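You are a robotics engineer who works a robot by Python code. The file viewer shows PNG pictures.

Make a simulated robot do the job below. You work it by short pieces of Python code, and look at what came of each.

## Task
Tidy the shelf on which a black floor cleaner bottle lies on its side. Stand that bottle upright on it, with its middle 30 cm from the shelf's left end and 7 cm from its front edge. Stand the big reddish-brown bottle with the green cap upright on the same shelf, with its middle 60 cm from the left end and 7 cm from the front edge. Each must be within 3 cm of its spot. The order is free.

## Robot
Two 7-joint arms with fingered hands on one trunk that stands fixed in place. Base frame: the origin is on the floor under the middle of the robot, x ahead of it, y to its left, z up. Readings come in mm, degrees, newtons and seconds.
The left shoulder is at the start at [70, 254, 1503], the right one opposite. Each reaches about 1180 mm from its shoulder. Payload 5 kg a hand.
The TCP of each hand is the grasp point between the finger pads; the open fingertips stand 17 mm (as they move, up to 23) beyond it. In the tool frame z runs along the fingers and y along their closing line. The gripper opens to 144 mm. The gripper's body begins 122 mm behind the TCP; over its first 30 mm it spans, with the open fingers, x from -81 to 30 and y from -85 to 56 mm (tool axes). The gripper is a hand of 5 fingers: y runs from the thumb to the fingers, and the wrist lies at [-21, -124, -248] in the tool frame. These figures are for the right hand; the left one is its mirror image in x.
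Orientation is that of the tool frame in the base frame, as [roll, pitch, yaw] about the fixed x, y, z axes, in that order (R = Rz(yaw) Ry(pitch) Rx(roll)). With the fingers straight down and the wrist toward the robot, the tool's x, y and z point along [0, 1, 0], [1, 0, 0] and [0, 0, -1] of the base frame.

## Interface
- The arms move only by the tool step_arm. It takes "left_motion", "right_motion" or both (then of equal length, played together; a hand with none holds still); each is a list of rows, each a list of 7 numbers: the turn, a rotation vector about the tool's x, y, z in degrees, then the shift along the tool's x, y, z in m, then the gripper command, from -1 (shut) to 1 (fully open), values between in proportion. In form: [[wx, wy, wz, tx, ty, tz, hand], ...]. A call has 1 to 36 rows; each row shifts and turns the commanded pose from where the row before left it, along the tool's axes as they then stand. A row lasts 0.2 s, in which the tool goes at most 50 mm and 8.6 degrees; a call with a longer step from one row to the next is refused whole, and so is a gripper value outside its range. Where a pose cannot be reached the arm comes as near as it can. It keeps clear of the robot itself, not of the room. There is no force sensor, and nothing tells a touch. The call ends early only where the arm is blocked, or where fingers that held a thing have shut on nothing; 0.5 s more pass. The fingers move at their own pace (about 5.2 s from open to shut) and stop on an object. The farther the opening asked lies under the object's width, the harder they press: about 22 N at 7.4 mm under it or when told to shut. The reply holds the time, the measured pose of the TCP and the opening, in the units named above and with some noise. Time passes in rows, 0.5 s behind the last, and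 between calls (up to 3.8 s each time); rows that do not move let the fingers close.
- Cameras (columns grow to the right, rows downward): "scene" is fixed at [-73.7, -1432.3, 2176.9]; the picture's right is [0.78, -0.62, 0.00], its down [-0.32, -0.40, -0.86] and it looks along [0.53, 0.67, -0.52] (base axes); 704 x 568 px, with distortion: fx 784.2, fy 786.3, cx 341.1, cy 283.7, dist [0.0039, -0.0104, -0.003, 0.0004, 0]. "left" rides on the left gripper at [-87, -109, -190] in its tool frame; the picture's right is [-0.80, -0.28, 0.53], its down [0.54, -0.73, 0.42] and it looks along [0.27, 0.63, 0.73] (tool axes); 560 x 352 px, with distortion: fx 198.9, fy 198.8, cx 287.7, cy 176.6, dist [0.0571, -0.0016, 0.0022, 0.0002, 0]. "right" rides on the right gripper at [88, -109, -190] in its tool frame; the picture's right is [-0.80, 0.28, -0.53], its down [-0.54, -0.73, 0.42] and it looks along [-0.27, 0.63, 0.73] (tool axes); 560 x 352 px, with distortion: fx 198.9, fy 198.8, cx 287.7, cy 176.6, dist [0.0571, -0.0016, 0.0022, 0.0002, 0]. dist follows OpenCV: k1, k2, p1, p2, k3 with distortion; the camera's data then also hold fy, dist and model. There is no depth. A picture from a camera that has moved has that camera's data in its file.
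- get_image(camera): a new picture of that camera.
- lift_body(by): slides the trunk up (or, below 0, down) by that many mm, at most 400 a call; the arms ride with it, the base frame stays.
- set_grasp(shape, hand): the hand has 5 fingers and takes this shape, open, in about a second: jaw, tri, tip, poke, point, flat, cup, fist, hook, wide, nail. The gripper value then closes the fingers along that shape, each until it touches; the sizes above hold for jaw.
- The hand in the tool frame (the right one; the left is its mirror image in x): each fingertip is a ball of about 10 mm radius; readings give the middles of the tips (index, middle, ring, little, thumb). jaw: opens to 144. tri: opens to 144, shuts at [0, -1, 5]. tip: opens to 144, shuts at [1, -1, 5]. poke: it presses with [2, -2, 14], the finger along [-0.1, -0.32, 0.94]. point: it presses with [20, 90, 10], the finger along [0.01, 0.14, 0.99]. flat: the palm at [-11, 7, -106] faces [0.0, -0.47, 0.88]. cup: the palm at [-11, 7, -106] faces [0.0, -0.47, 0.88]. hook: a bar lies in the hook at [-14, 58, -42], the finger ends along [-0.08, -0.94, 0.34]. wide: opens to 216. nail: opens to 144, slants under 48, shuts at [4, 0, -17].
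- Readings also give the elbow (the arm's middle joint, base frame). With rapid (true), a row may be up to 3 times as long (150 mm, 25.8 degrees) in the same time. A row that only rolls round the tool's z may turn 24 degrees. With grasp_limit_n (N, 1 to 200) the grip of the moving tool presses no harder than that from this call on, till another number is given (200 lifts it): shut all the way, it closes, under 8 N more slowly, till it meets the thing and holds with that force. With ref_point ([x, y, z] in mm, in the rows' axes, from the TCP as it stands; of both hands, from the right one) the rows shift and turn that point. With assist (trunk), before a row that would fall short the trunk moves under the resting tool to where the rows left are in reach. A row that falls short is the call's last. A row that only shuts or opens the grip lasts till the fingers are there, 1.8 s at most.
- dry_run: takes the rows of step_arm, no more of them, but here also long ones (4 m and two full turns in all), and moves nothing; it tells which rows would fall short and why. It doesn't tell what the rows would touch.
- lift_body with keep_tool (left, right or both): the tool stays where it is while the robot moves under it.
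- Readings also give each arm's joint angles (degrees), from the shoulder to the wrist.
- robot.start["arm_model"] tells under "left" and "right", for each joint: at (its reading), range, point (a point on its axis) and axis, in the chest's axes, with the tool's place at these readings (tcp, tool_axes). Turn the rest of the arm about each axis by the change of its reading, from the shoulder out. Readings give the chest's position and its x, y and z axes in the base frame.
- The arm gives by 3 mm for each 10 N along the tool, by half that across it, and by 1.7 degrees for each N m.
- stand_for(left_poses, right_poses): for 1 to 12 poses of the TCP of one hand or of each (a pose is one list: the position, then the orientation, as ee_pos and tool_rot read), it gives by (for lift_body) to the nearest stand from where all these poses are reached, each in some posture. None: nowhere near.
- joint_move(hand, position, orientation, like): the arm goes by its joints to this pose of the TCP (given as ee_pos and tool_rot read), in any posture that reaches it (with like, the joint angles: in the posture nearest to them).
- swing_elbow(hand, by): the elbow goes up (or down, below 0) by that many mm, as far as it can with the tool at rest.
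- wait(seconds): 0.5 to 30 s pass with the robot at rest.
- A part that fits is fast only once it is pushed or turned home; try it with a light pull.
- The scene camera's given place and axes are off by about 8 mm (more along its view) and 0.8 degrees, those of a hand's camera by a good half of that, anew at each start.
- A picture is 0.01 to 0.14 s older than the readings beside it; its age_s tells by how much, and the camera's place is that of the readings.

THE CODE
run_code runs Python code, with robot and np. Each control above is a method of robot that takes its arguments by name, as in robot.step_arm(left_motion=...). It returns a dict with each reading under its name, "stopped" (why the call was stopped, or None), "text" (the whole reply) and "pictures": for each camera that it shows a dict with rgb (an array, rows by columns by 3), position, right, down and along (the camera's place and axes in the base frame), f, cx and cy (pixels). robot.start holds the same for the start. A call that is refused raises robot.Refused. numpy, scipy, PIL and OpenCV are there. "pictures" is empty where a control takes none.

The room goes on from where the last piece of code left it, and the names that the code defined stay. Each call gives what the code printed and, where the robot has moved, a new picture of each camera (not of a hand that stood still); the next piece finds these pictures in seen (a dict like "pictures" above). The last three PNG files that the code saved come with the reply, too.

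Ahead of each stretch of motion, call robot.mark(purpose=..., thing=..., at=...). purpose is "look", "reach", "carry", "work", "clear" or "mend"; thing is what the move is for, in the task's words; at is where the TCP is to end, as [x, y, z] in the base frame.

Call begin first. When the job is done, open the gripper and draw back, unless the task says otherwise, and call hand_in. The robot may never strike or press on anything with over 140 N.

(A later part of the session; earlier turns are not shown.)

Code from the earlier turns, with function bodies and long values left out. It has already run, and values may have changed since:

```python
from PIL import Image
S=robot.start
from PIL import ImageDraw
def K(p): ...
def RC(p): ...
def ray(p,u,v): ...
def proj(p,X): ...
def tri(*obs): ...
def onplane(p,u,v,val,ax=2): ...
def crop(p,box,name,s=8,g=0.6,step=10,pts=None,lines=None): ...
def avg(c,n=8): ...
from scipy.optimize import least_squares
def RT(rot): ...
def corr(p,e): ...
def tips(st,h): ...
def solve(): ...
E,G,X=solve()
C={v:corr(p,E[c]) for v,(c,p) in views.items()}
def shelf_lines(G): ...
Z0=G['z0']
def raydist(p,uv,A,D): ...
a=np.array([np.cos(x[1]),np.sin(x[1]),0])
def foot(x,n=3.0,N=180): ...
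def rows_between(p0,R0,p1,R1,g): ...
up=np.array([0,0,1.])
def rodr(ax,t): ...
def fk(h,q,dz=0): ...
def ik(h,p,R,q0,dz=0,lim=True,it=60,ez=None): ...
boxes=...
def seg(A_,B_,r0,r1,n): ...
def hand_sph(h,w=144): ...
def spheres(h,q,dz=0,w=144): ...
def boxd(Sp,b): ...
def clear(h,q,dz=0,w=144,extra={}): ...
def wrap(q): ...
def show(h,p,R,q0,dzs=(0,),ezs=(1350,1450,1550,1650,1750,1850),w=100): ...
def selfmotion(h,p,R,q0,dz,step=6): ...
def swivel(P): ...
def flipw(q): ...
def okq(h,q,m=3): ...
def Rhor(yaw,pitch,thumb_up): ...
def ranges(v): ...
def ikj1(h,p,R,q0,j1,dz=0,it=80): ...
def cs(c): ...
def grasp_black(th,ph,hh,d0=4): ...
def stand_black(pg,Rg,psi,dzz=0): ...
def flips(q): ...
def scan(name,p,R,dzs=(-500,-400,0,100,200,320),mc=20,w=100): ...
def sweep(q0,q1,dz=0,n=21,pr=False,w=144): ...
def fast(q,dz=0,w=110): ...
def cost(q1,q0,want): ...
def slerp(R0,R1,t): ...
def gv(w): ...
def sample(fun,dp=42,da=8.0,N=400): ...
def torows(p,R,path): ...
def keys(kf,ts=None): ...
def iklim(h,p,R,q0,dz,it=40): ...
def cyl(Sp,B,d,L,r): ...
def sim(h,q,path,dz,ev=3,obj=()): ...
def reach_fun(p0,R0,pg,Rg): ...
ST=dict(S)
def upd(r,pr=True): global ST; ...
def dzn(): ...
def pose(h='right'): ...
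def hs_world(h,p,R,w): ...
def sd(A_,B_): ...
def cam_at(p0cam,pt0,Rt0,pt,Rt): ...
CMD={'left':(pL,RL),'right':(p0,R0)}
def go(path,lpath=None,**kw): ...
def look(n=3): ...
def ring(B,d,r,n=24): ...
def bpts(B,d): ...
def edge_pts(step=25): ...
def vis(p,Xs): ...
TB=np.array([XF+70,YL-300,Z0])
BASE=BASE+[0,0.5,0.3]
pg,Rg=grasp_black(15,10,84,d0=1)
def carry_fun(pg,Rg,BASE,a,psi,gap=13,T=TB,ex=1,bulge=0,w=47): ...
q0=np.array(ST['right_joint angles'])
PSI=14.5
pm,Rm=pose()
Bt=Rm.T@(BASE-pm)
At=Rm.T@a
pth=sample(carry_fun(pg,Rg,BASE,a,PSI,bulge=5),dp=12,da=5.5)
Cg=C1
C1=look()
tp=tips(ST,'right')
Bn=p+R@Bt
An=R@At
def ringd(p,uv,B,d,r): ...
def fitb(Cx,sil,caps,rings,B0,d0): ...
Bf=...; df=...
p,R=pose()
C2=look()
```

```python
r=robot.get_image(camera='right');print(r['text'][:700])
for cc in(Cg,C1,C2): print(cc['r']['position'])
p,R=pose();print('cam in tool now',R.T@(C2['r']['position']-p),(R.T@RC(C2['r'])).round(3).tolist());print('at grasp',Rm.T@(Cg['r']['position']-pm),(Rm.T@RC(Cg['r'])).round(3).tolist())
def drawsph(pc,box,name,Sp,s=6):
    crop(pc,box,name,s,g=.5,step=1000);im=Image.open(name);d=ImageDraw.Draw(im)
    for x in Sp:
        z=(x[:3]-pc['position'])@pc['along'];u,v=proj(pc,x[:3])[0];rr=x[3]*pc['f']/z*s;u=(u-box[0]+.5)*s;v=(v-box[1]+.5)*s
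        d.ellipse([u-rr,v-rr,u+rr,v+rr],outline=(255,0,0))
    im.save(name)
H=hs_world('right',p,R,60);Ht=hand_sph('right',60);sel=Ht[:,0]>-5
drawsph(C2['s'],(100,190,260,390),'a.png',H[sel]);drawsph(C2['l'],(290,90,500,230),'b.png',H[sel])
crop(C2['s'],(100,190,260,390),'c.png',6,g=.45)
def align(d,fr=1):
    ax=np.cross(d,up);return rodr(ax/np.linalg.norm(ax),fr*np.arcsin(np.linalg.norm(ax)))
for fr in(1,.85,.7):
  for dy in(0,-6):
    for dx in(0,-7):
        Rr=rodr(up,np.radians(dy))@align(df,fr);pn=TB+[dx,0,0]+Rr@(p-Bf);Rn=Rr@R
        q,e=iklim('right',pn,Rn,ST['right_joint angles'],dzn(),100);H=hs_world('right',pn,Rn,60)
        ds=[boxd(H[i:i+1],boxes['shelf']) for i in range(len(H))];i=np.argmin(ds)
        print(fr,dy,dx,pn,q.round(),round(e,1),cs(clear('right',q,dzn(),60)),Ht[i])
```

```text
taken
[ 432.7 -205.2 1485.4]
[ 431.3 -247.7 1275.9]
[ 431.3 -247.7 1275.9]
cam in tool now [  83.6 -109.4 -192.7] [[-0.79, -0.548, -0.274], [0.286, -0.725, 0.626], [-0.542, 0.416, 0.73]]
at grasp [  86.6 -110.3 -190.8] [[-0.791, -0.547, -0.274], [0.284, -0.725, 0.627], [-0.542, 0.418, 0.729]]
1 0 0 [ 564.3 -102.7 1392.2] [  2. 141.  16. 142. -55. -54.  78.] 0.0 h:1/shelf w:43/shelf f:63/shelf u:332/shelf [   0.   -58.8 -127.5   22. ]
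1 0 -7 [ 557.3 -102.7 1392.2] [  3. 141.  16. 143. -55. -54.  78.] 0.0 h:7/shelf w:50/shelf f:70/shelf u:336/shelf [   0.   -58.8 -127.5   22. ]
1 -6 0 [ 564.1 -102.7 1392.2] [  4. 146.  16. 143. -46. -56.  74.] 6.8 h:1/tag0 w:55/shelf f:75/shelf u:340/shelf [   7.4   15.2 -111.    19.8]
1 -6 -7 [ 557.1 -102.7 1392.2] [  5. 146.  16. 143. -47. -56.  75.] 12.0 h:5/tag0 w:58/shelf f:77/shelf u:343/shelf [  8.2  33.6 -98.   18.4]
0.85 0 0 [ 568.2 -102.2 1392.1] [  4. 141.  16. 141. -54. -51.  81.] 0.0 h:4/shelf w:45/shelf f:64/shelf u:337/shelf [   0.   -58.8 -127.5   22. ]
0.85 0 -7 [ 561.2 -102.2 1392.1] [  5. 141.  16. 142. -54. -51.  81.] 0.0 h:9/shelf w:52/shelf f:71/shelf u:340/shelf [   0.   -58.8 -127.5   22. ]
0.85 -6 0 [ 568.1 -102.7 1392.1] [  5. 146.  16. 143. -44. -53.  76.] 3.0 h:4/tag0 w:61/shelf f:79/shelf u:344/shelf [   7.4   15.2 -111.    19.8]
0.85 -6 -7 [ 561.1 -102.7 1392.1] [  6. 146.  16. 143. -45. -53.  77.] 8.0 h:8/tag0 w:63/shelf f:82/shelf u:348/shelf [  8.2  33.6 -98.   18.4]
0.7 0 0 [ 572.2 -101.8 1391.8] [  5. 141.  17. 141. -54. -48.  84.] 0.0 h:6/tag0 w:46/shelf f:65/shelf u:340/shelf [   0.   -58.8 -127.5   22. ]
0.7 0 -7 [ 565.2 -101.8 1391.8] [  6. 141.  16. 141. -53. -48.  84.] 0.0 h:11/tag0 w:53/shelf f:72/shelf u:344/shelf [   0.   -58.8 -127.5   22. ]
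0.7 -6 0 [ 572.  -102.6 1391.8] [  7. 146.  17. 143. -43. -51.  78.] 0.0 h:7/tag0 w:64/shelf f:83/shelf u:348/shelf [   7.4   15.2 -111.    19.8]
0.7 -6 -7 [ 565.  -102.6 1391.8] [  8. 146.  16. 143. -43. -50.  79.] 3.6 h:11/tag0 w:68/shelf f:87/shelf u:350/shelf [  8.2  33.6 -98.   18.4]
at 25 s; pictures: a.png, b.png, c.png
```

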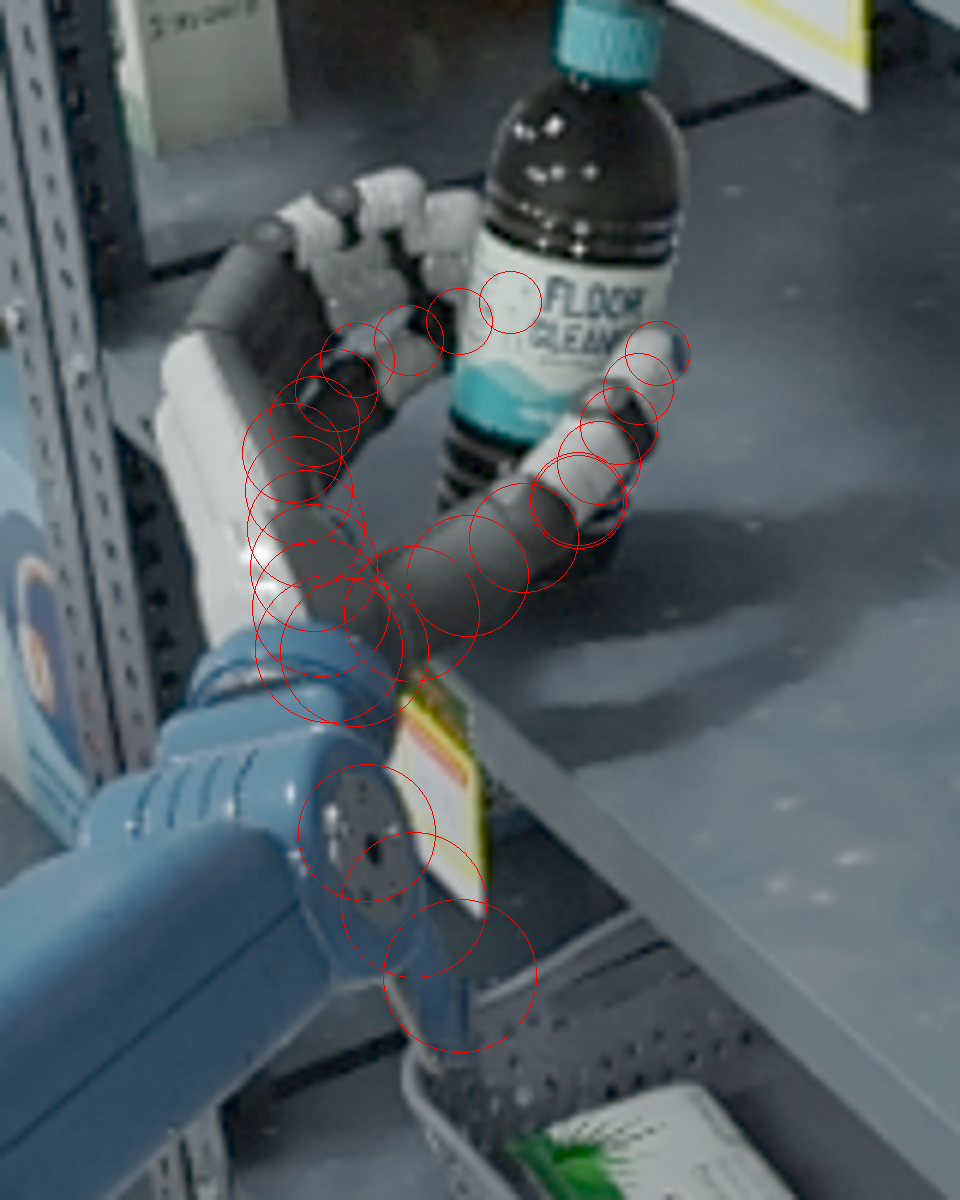

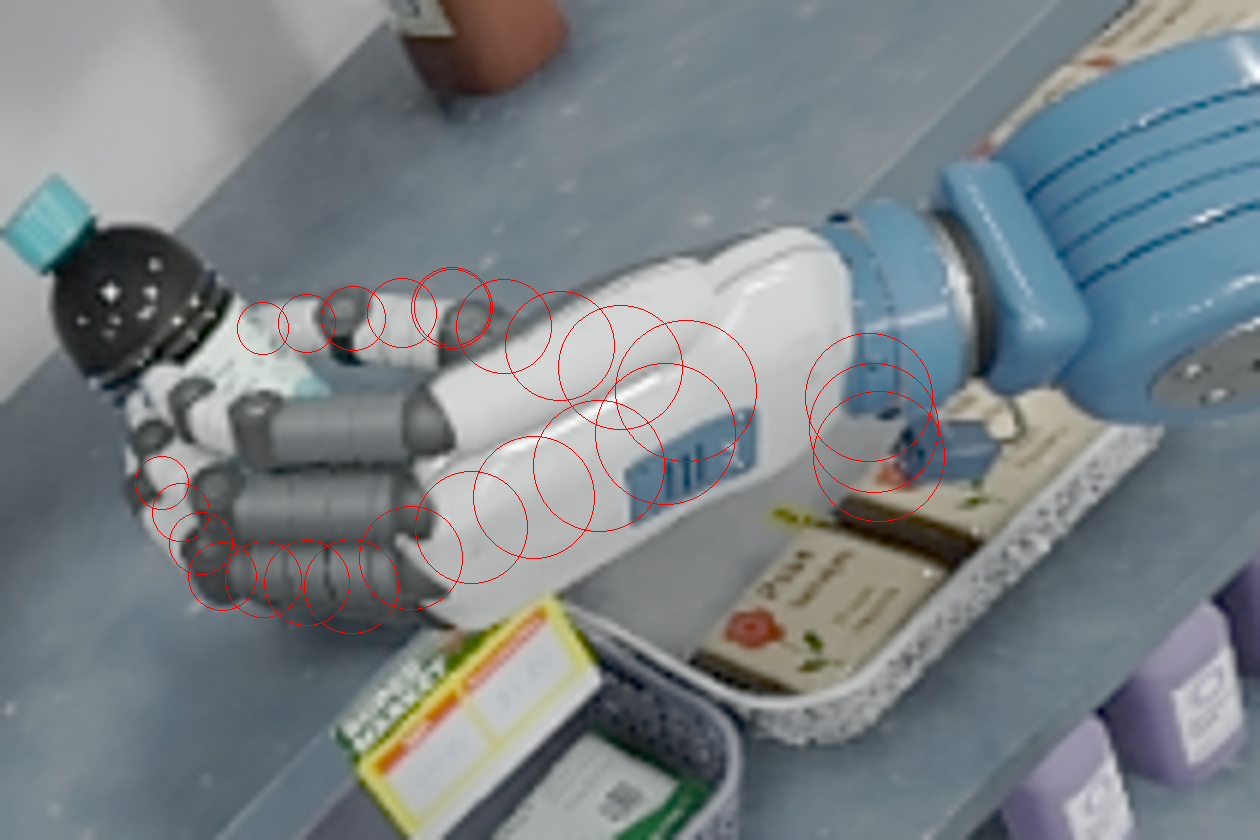

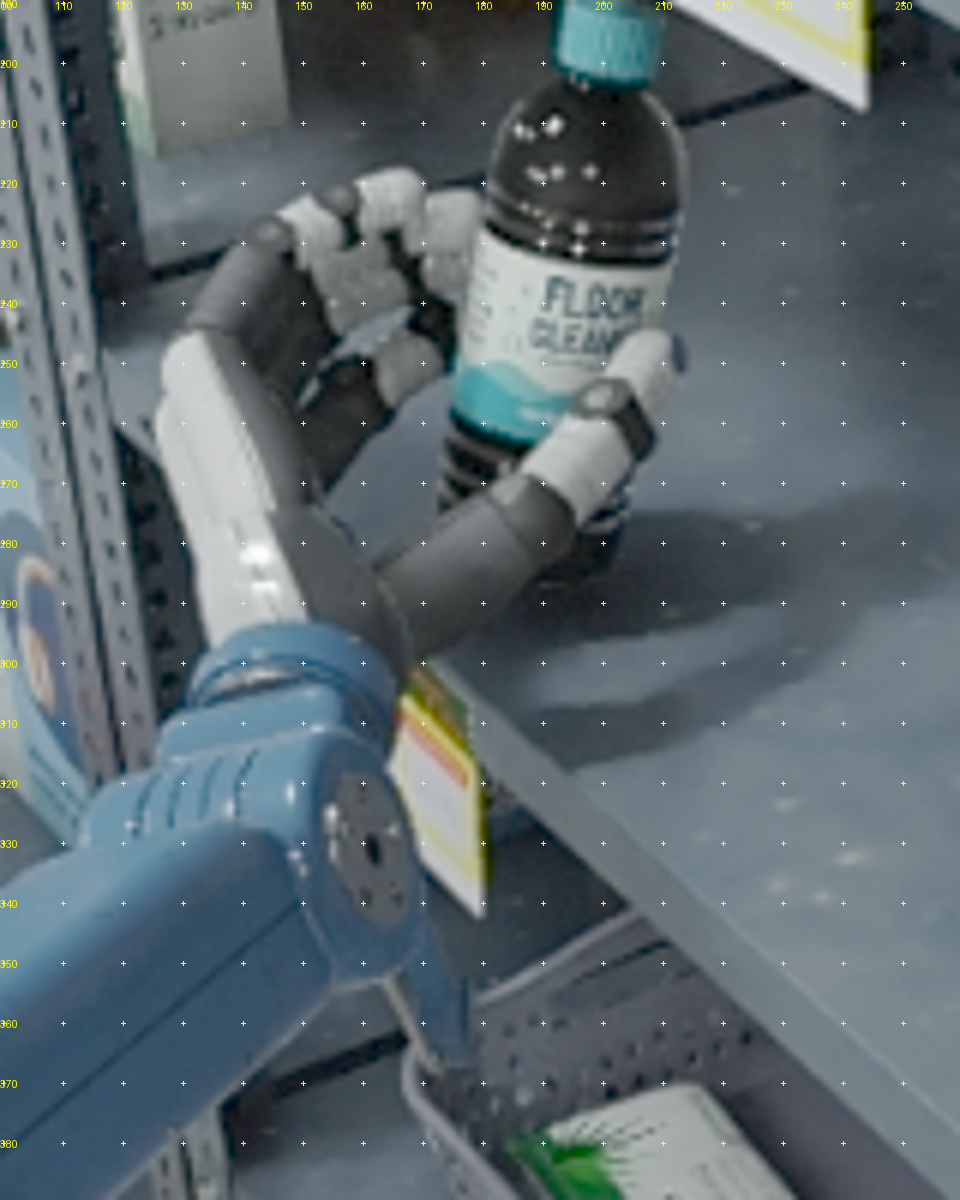

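```python
def look(n=3):
    o={v:corr(avg(c,n),E[c]) for v,c in(('s','scene'),('l','left'),('r','right'))}
    q=cam_at(C['r'],np.array(S['right_ee_pos']),RT(S['right_tool_rot']),*pose());q['rgb']=o['r']['rgb'];o['r']=q
    return o
C2=look()
Bf,df=fitb(C2,dict(s=[(178.7,228),(176.3,243),(174.7,256),(213.3,222),(211.3,235),(209.7,243),(172.5,272),(204,279)],l=[(326,136),(334,143.5),(344,154),(304,153),(308.5,157.5)],r=[(245,215),(253,225),(262,236.5),(293,170),(300.5,190),(306,200)]),
 dict(s=(200.8,195.7),l=(297.5,126.7)),[('s',117,(195,232.7)),('s',51,(187,262.7)),('r',49.5,(280,218)),('r',49.5,(262,222.5))],Bf,df)
print(Bf,df.round(3).tolist(),np.degrees(np.arccos(df[2])))
p,R=pose();tp=tips(ST,'right');piv=(tp[4]+.6*tp[0]+.4*tp[1])/2
T=TB+[-2,0,0.3]
R1=align(df,.52);Rn=R1@R;d1=R1@df
fw=d1*[1,1,0];fw/=np.linalg.norm(fw);rim=T+28*fw
pivT=T+align(df)@(piv-Bf)
def arc(fr): return rim+align(d1,-fr)@(pivT-rim)+R1@(p-piv)
print(arc(1),arc(.5),arc(0))
pc,Rc=CMD['right']
pth=sample(keys([(pc,Rc,47),(arc(1)+6*up,Rn,47)]),dp=6,da=3.2)+[(arc(1)+2*up,Rn,47),(arc(.9)-.7*up,Rn,47),(arc(.45)-1*up,Rn,47),(arc(0)-1*up,Rn,47)]
sim('right',np.array(ST['right_joint angles']),pth,dzn(),1)
robot.mark(purpose='carry',thing='black floor cleaner bottle',at=pth[-1][0].round().tolist())
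r=go(pth);print(ST['right_fingertips'])
C3=look();tp=tips(ST,'right')
crop(C3['r'],(200,110,400,300),'a.png',6,g=.45,step=10,pts=np.r_[bpts(T,up),tp])
crop(C3['l'],(280,100,410,220),'b.png',8,step=10,pts=np.r_[bpts(T,up),tp])
crop(C3['s'],(150,180,240,310),'c.png',9,g=.45,step=10,pts=np.r_[bpts(T,up),tp])
```

```text
res [ 0.3  0.3 -0.6  0.5  0.9  0.5 -1.3  1.5 -0.7  0.9  1.  -0.7 -0.7 -1.5 -1.3 -0.8  1.5 -0.7 -0.1  0.2 -1.  -1.6 -1.4  2.2  2.   0.5  1.6]
[ 539.9 -102.9 1327.2] [0.294, 0.042, 0.955] 17.26554871991678
[ 573.5 -100.7 1395.9] [ 567.3 -101.6 1394.7] [ 561.1 -102.5 1393.1]
1 [ 567 -101 1405] [ 10 140  19 138 -53 -34  96] [  41 -552 1455] h:26/shelf w:75/shelf f:89/shelf u:357/shelf [] 
2 [ 570 -101 1403] [  9 140  18 139 -53 -38  93] [  50 -548 1460] h:20/shelf w:64/shelf f:79/shelf u:353/shelf [] 
3 [ 574 -101 1402] [  7 141  18 139 -53 -42  89] [  62 -545 1463] h:17/shelf w:53/shelf f:70/shelf u:348/shelf [] 
4 [ 574 -101 1398] [  7 141  17 140 -53 -43  89] [  64 -545 1463] h:18/shelf w:52/shelf f:70/shelf u:347/shelf [] 
5 [ 572 -101 1395] [  7 141  17 140 -53 -43  88] [  64 -545 1463] h:16/tag0 w:53/shelf f:71/shelf u:347/shelf [] 
6 [ 567 -102 1394] [  7 141  17 141 -53 -43  88] [  59 -547 1461] h:19/tag0 w:58/shelf f:77/shelf u:350/shelf [] 
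7 [ 561 -102 1392] [  8 140  16 141 -52 -43  88] [  54 -548 1459] h:21/tag0 w:63/shelf f:82/shelf u:352/shelf [] 
stopped None t 27.2 chest [3.4, -1.6, 1092.4]
  left [345.5, 49.4, 1538.8] [162.8, -0.3, 69.9] 143.6 [153.3, 31.0, -64.1, 94.0, 109.0, -105.2, 58.9] [244.4, 467.0, 1472.5] h:36/sign w:244/sign f:168/sign u:170/sign
  right [562.7, -102.3, 1394.6] [-3.0, 65.5, 11.3] 57.5 [4.4, 132.3, 22.7, 141.2, -48.3, -36.1, 79.0] [76.1, -593.4, 1419.7] h:21/tag0 w:60/shelf f:81/shelf u:339/shelf
  error [1.6 0.2 2.5] [-0.  -0.6 -0.1]
[[7.8, 39.5, 6.0], [-15.2, 40.4, 5.0], [-39.3, 33.1, -0.5], [-61.0, 35.2, -17.3], [-1.1, -40.2, 3.8]]
at 27 s; pictures: scene, right, a.png, b.png, c.png
```

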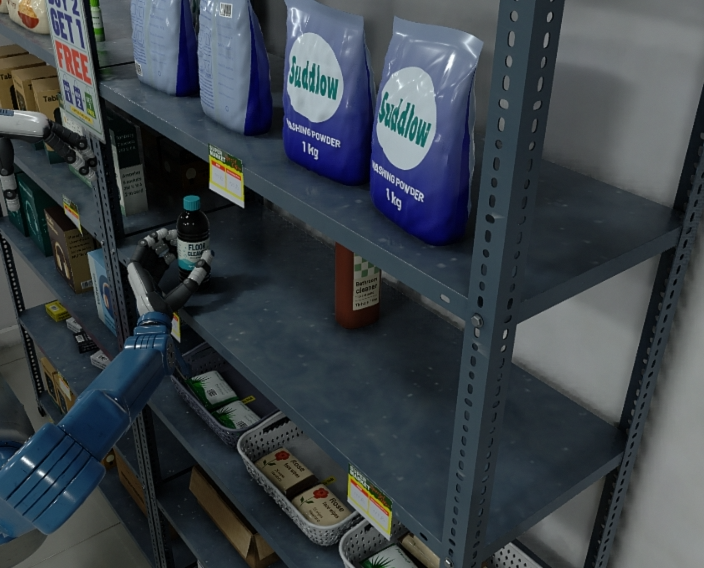

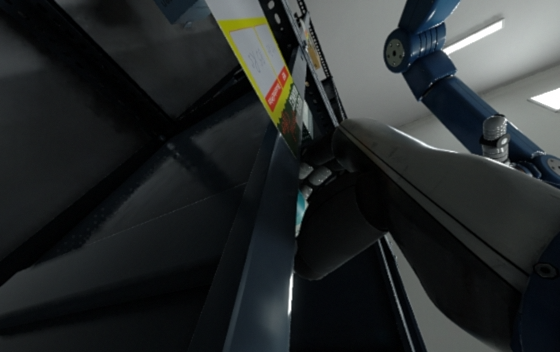

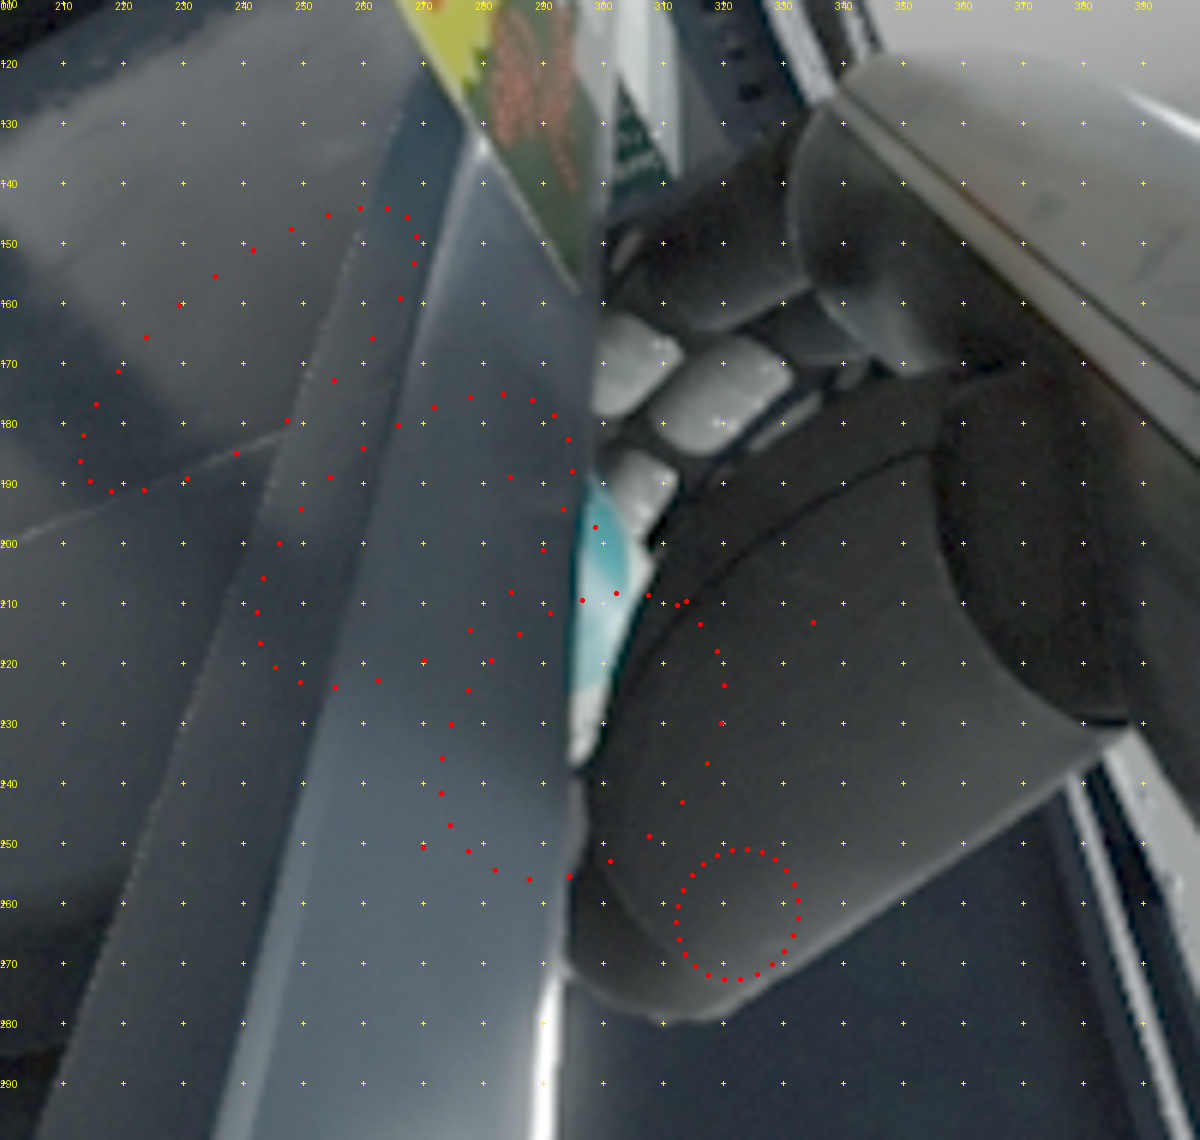

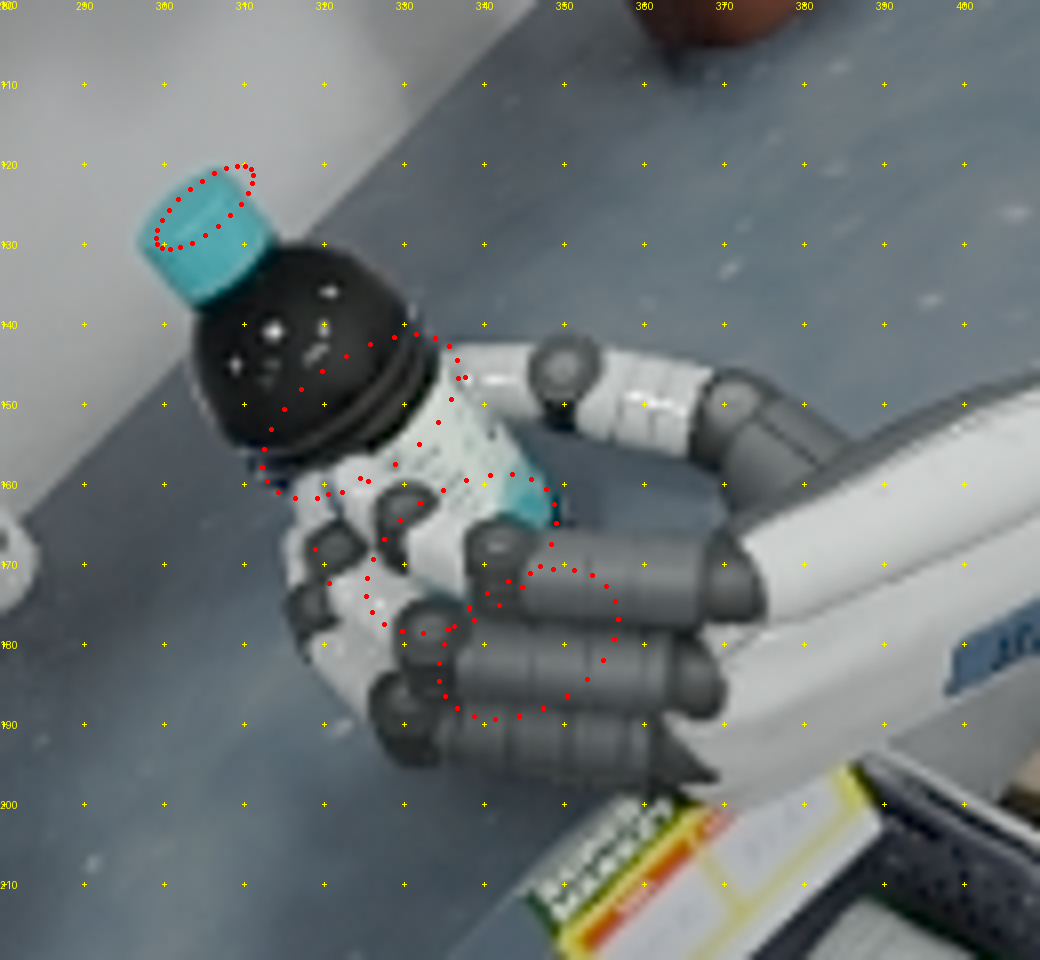

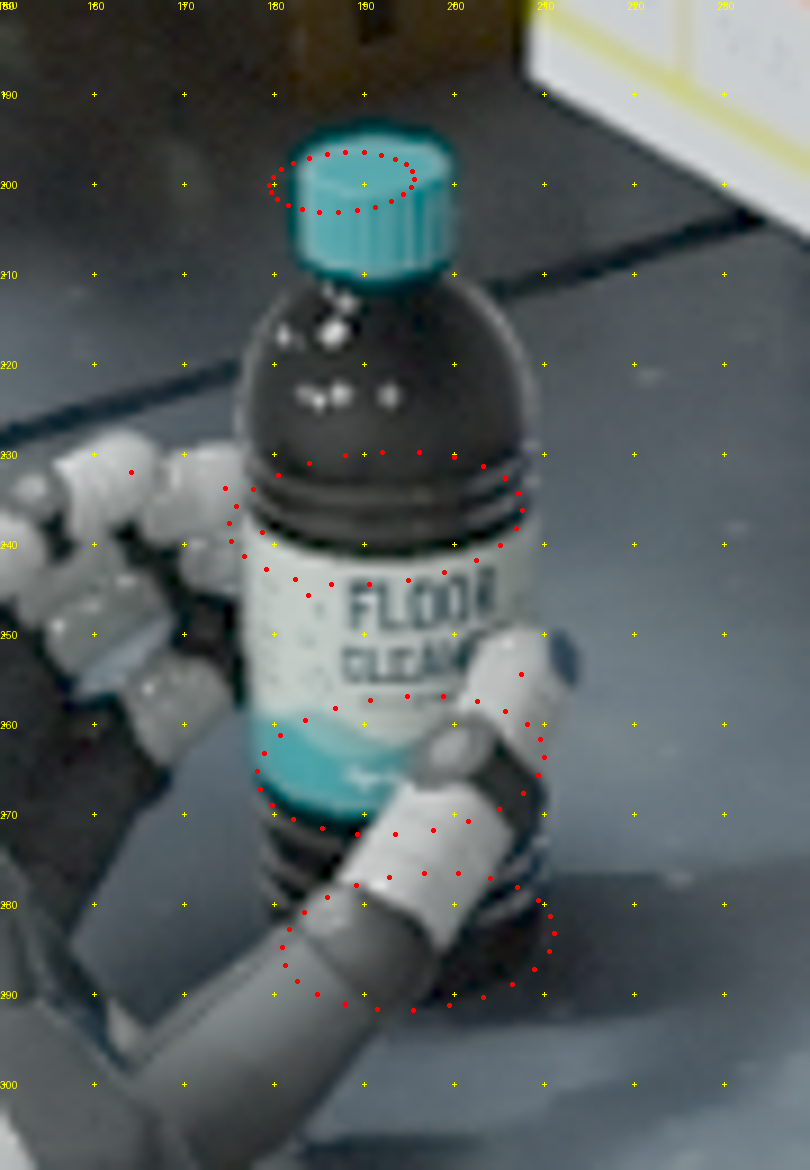

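```python
pc,Rc=CMD['right'];pe=pc-4.5*fw-0.5*up
r=go([(pe,Rc,47)])
robot.mark(purpose='clear',thing='black floor cleaner bottle',at=pe.round().tolist())
r=go([(pe,Rc,112)]);print(ST['right_fingertips'])
C3=look();tp=tips(ST,'right')
crop(C3['l'],(280,100,410,220),'b.png',8,step=10,pts=np.r_[bpts(TB,up),tp])
crop(C3['s'],(150,180,240,310),'c.png',9,g=.45,step=10,pts=np.r_[bpts(TB,up),tp])
```

```text
stopped None t 27.9 chest [3.4, -1.7, 1092.3]
  left [345.5, 49.2, 1538.9] [162.8, -0.3, 69.9] 143.6 [153.3, 30.9, -64.1, 94.0, 109.0, -105.2, 58.8] [244.4, 467.0, 1472.5] h:37/sign w:244/sign f:167/sign u:169/sign
  right [558.0, -102.3, 1392.8] [-3.0, 65.5, 11.3] 57.5 [5.1, 132.1, 22.5, 141.7, -47.9, -36.0, 78.7] [72.9, -593.2, 1416.7] h:24/shelf w:65/shelf f:85/shelf u:341/shelf
  error [1.4 0.8 1.2] [-0.  -0.6 -0.1]
stopped None t 30.0 chest [3.3, -1.7, 1092.3]
  left [345.6, 49.3, 1538.9] [162.8, -0.3, 69.9] 143.6 [153.3, 30.9, -64.1, 94.0, 109.0, -105.2, 58.8] [244.4, 467.0, 1472.5] h:37/sign w:244/sign f:167/sign u:169/sign
  right [556.2, -103.3, 1391.8] [-3.1, 66.2, 11.3] 111.7 [5.5, 131.9, 22.4, 141.8, -47.7, -35.4, 79.0] [70.7, -592.7, 1418.8] h:24/shelf w:66/shelf f:87/shelf u:342/shelf
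  error [-0.4 -0.2  0.2] [-0.2  0.1 -0.1]
[[8.6, 65.9, 6.0], [-15.5, 66.2, 5.2], [-38.6, 67.4, 0.4], [-60.1, 65.4, -19.0], [0.1, -67.5, 4.1]]
at 30 s; pictures: scene, right, b.png, c.png
```

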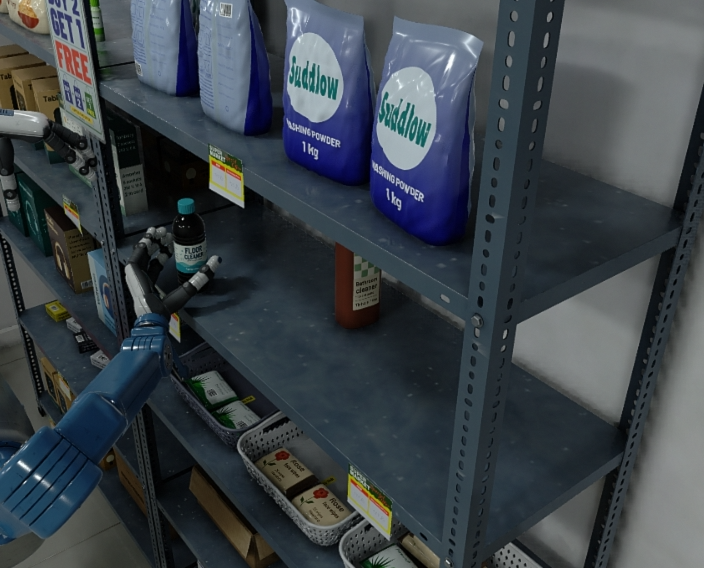

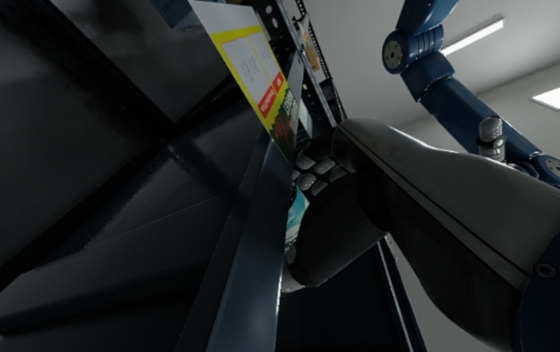

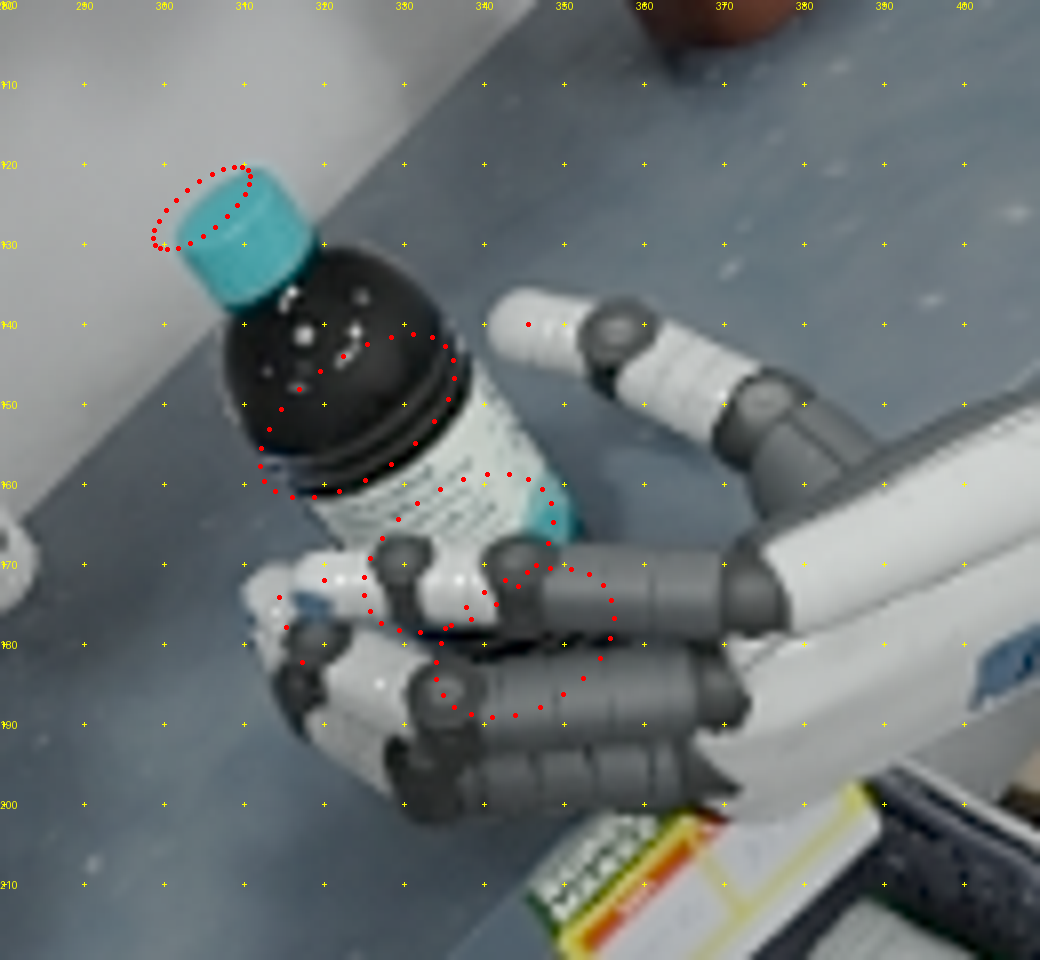

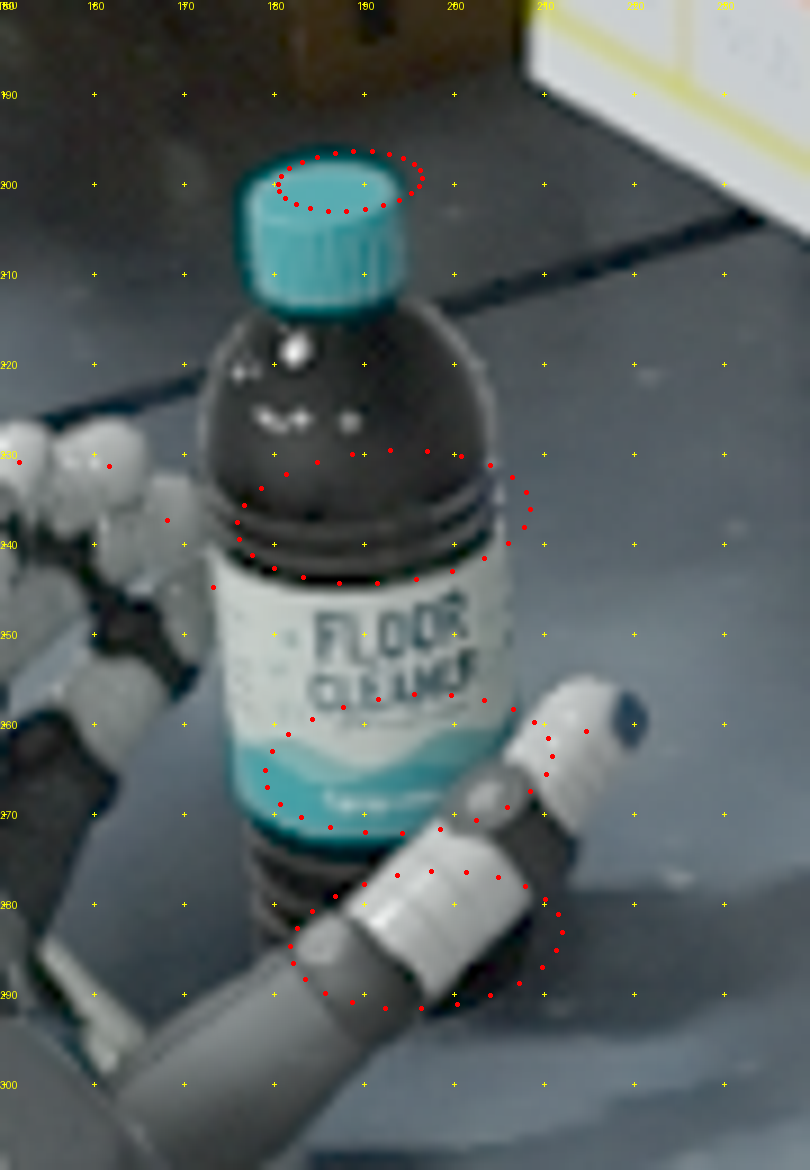

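```python
Xc,e=tri((C3['s'],185.3,201),(C3['l'],307,125.7));print('black cap',Xc,e,'target',TB)
OBs=(np.array([Xc[0],Xc[1],Z0]),up,200,33.3)
CB=np.array([758,-408,Z0]);fb=Rhor(-6,0,0)[:,2];Rb=Rhor(-6,7,0);pb=CB-4*fb+158*up
pc,Rc=CMD['right'];q0=np.array(ST['right_joint angles'])
def mk(y1,y2,p1):
    return sample(keys([(pc,Rc,112),(np.array([515,-112,1402.]),Rhor((14+y1)/2,(p1-24)/2,0),112),(np.array([482,-135,1418.]),Rhor(y1,p1,0),112),(np.array([490,-250,1450.]),Rhor(y2,5,0),112),(np.array([575,-372,1466.]),Rhor(-3,7,0),112),(pb-95*fb,Rb,112)],[0,.12,.26,.52,.8,1]),dp=lambda t:20 if t<.3 else 34,da=6)
for y1,y2,p1 in((14,8,-3),(20,12,-3),(8,0,0),(24,20,-3),(14,0,2)):
    pth=mk(y1,y2,p1);q=q0;Q=[q];es=0;mc=999;mb=999
    full=pth+[(pb,Rb,100),(pb+[-100,0,12],Rb,60),(pb+[-194,5,12],Rb,60),(pb+[-310,15,12],Rb,144)]
    for p,R,w in full:
        q,e=iklim('right',p,R,q,dzn());Q.append(q);es=max(es,e);c=clear('right',q,dzn(),w);mc=min(mc,*[v[0] for v in c.values()]);mb=min(mb,cyl(hs_world('right',p,R,w),*OBs))
    print(y1,y2,p1,len(pth),'step',abs(np.diff(Q[:len(pth)+1],axis=0)).max(0).round(),'at grasp',Q[len(pth)+1].round(),'end',q.round(),round(es),mc,mb,robot.dry_run(right_motion=torows(pc,Rc,full))['text'].split('\n')[0][:150])
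print('hands gap',min(sd(hs_world('left',*pose('left'),144),hs_world('right',*x)) for x in mk(14,8,-3)))
```

```text
black cap [ 556.1 -102.5 1509.2] [0.2, 0.2] target [ 564.1 -101.  1309.7]
14 8 -3 16 step [ 6.  3.  3.  3.  4. 10.  4.] at grasp [ -4. 123.  32.  97. -35.  26.  78.] end [ 55. 117.   5. 120. -43.  44. 102.] 0 42 21 every row is in reach
20 12 -3 16 step [ 5.  6.  7.  3.  3. 12.  5.] at grasp [ -8. 119.  40.  97. -45.  29.  85.] end [ 42. 102.  27. 120. -60.  56. 115.] 0 42 20 every row is in reach
8 0 0 16 step [ 6.  2.  3.  3.  6. 10.  4.] at grasp [ -2. 125.  28.  97. -28.  25.  73.] end [ 55. 124.  -0. 120. -32.  39.  92.] 0 44 21 every row is in reach
24 20 -3 16 step [ 9.  7. 15.  3.  7. 14.  6.] at grasp [-16. 116.  52.  97. -55.  33.  92.] end [ 18.  97.  55. 120. -65.  62. 118.] 0 41 20 every row is in reach
14 0 2 16 step [ 6.  2.  5.  3.  4. 11.  5.] at grasp [ -3. 123.  31.  97. -33.  26.  77.] end [ 55. 119.   4. 120. -40.  42.  99.] 0 44 21 every row is in reach
hands gap 89.38444607599723
at 30 s; pictures: scene
```

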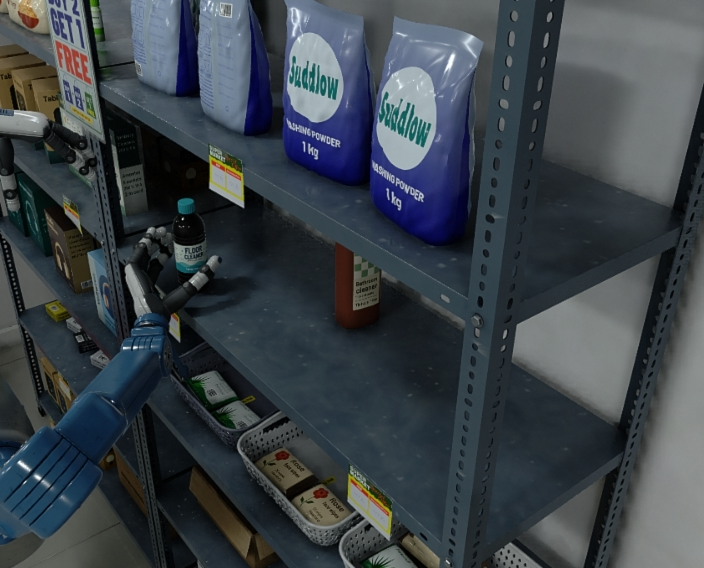

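```python
pth=mk(14,8,-3)
robot.mark(purpose='reach',thing='big reddish-brown bottle with the green cap',at=pb.round().tolist())
r=go(pth)
C4=look();tp=tips(ST,'right')
def brpts(c,yaw,z=Z0):
    F=foot(np.array([c[0],c[1],46,31,yaw]),N=40)
    return np.vstack([np.c_[F,np.full(40,z+h)] for h in(4,100,190)]+[ring(np.array([c[0],c[1],z+268]),up,21)])
crop(C4['r'],(120,60,460,352),'a.png',4,g=.5,step=20,pts=np.r_[brpts(CB,-6),tp])
crop(C4['l'],(310,0,440,120),'b.png',8,step=10,pts=np.r_[brpts(CB,-6),tp])
crop(C4['s'],(220,190,420,400),'c.png',5,g=.5,step=20,pts=np.r_[brpts(CB,-6),tp])
```

```text
stopped None t 34.4 chest [2.7, -1.8, 1092.5]
  left [345.5, 48.8, 1539.0] [162.8, -0.3, 69.9] 143.6 [153.3, 31.0, -64.1, 94.0, 109.0, -105.3, 58.8] [243.8, 466.8, 1473.9] h:36/sign w:244/sign f:168/sign u:170/sign
  right [657.3, -396.6, 1468.3] [179.8, 83.0, 173.8] 111.7 [15.0, 120.6, 20.7, 107.3, -39.4, 27.2, 86.5] [37.9, -651.3, 1340.4] h:61/tag w:106/tag f:103/tag u:363/shelf
  error [-2.2  1.1  0.6] [ 0. -0. -0.]
at 34 s; pictures: scene, right, a.png, b.png, c.png
```

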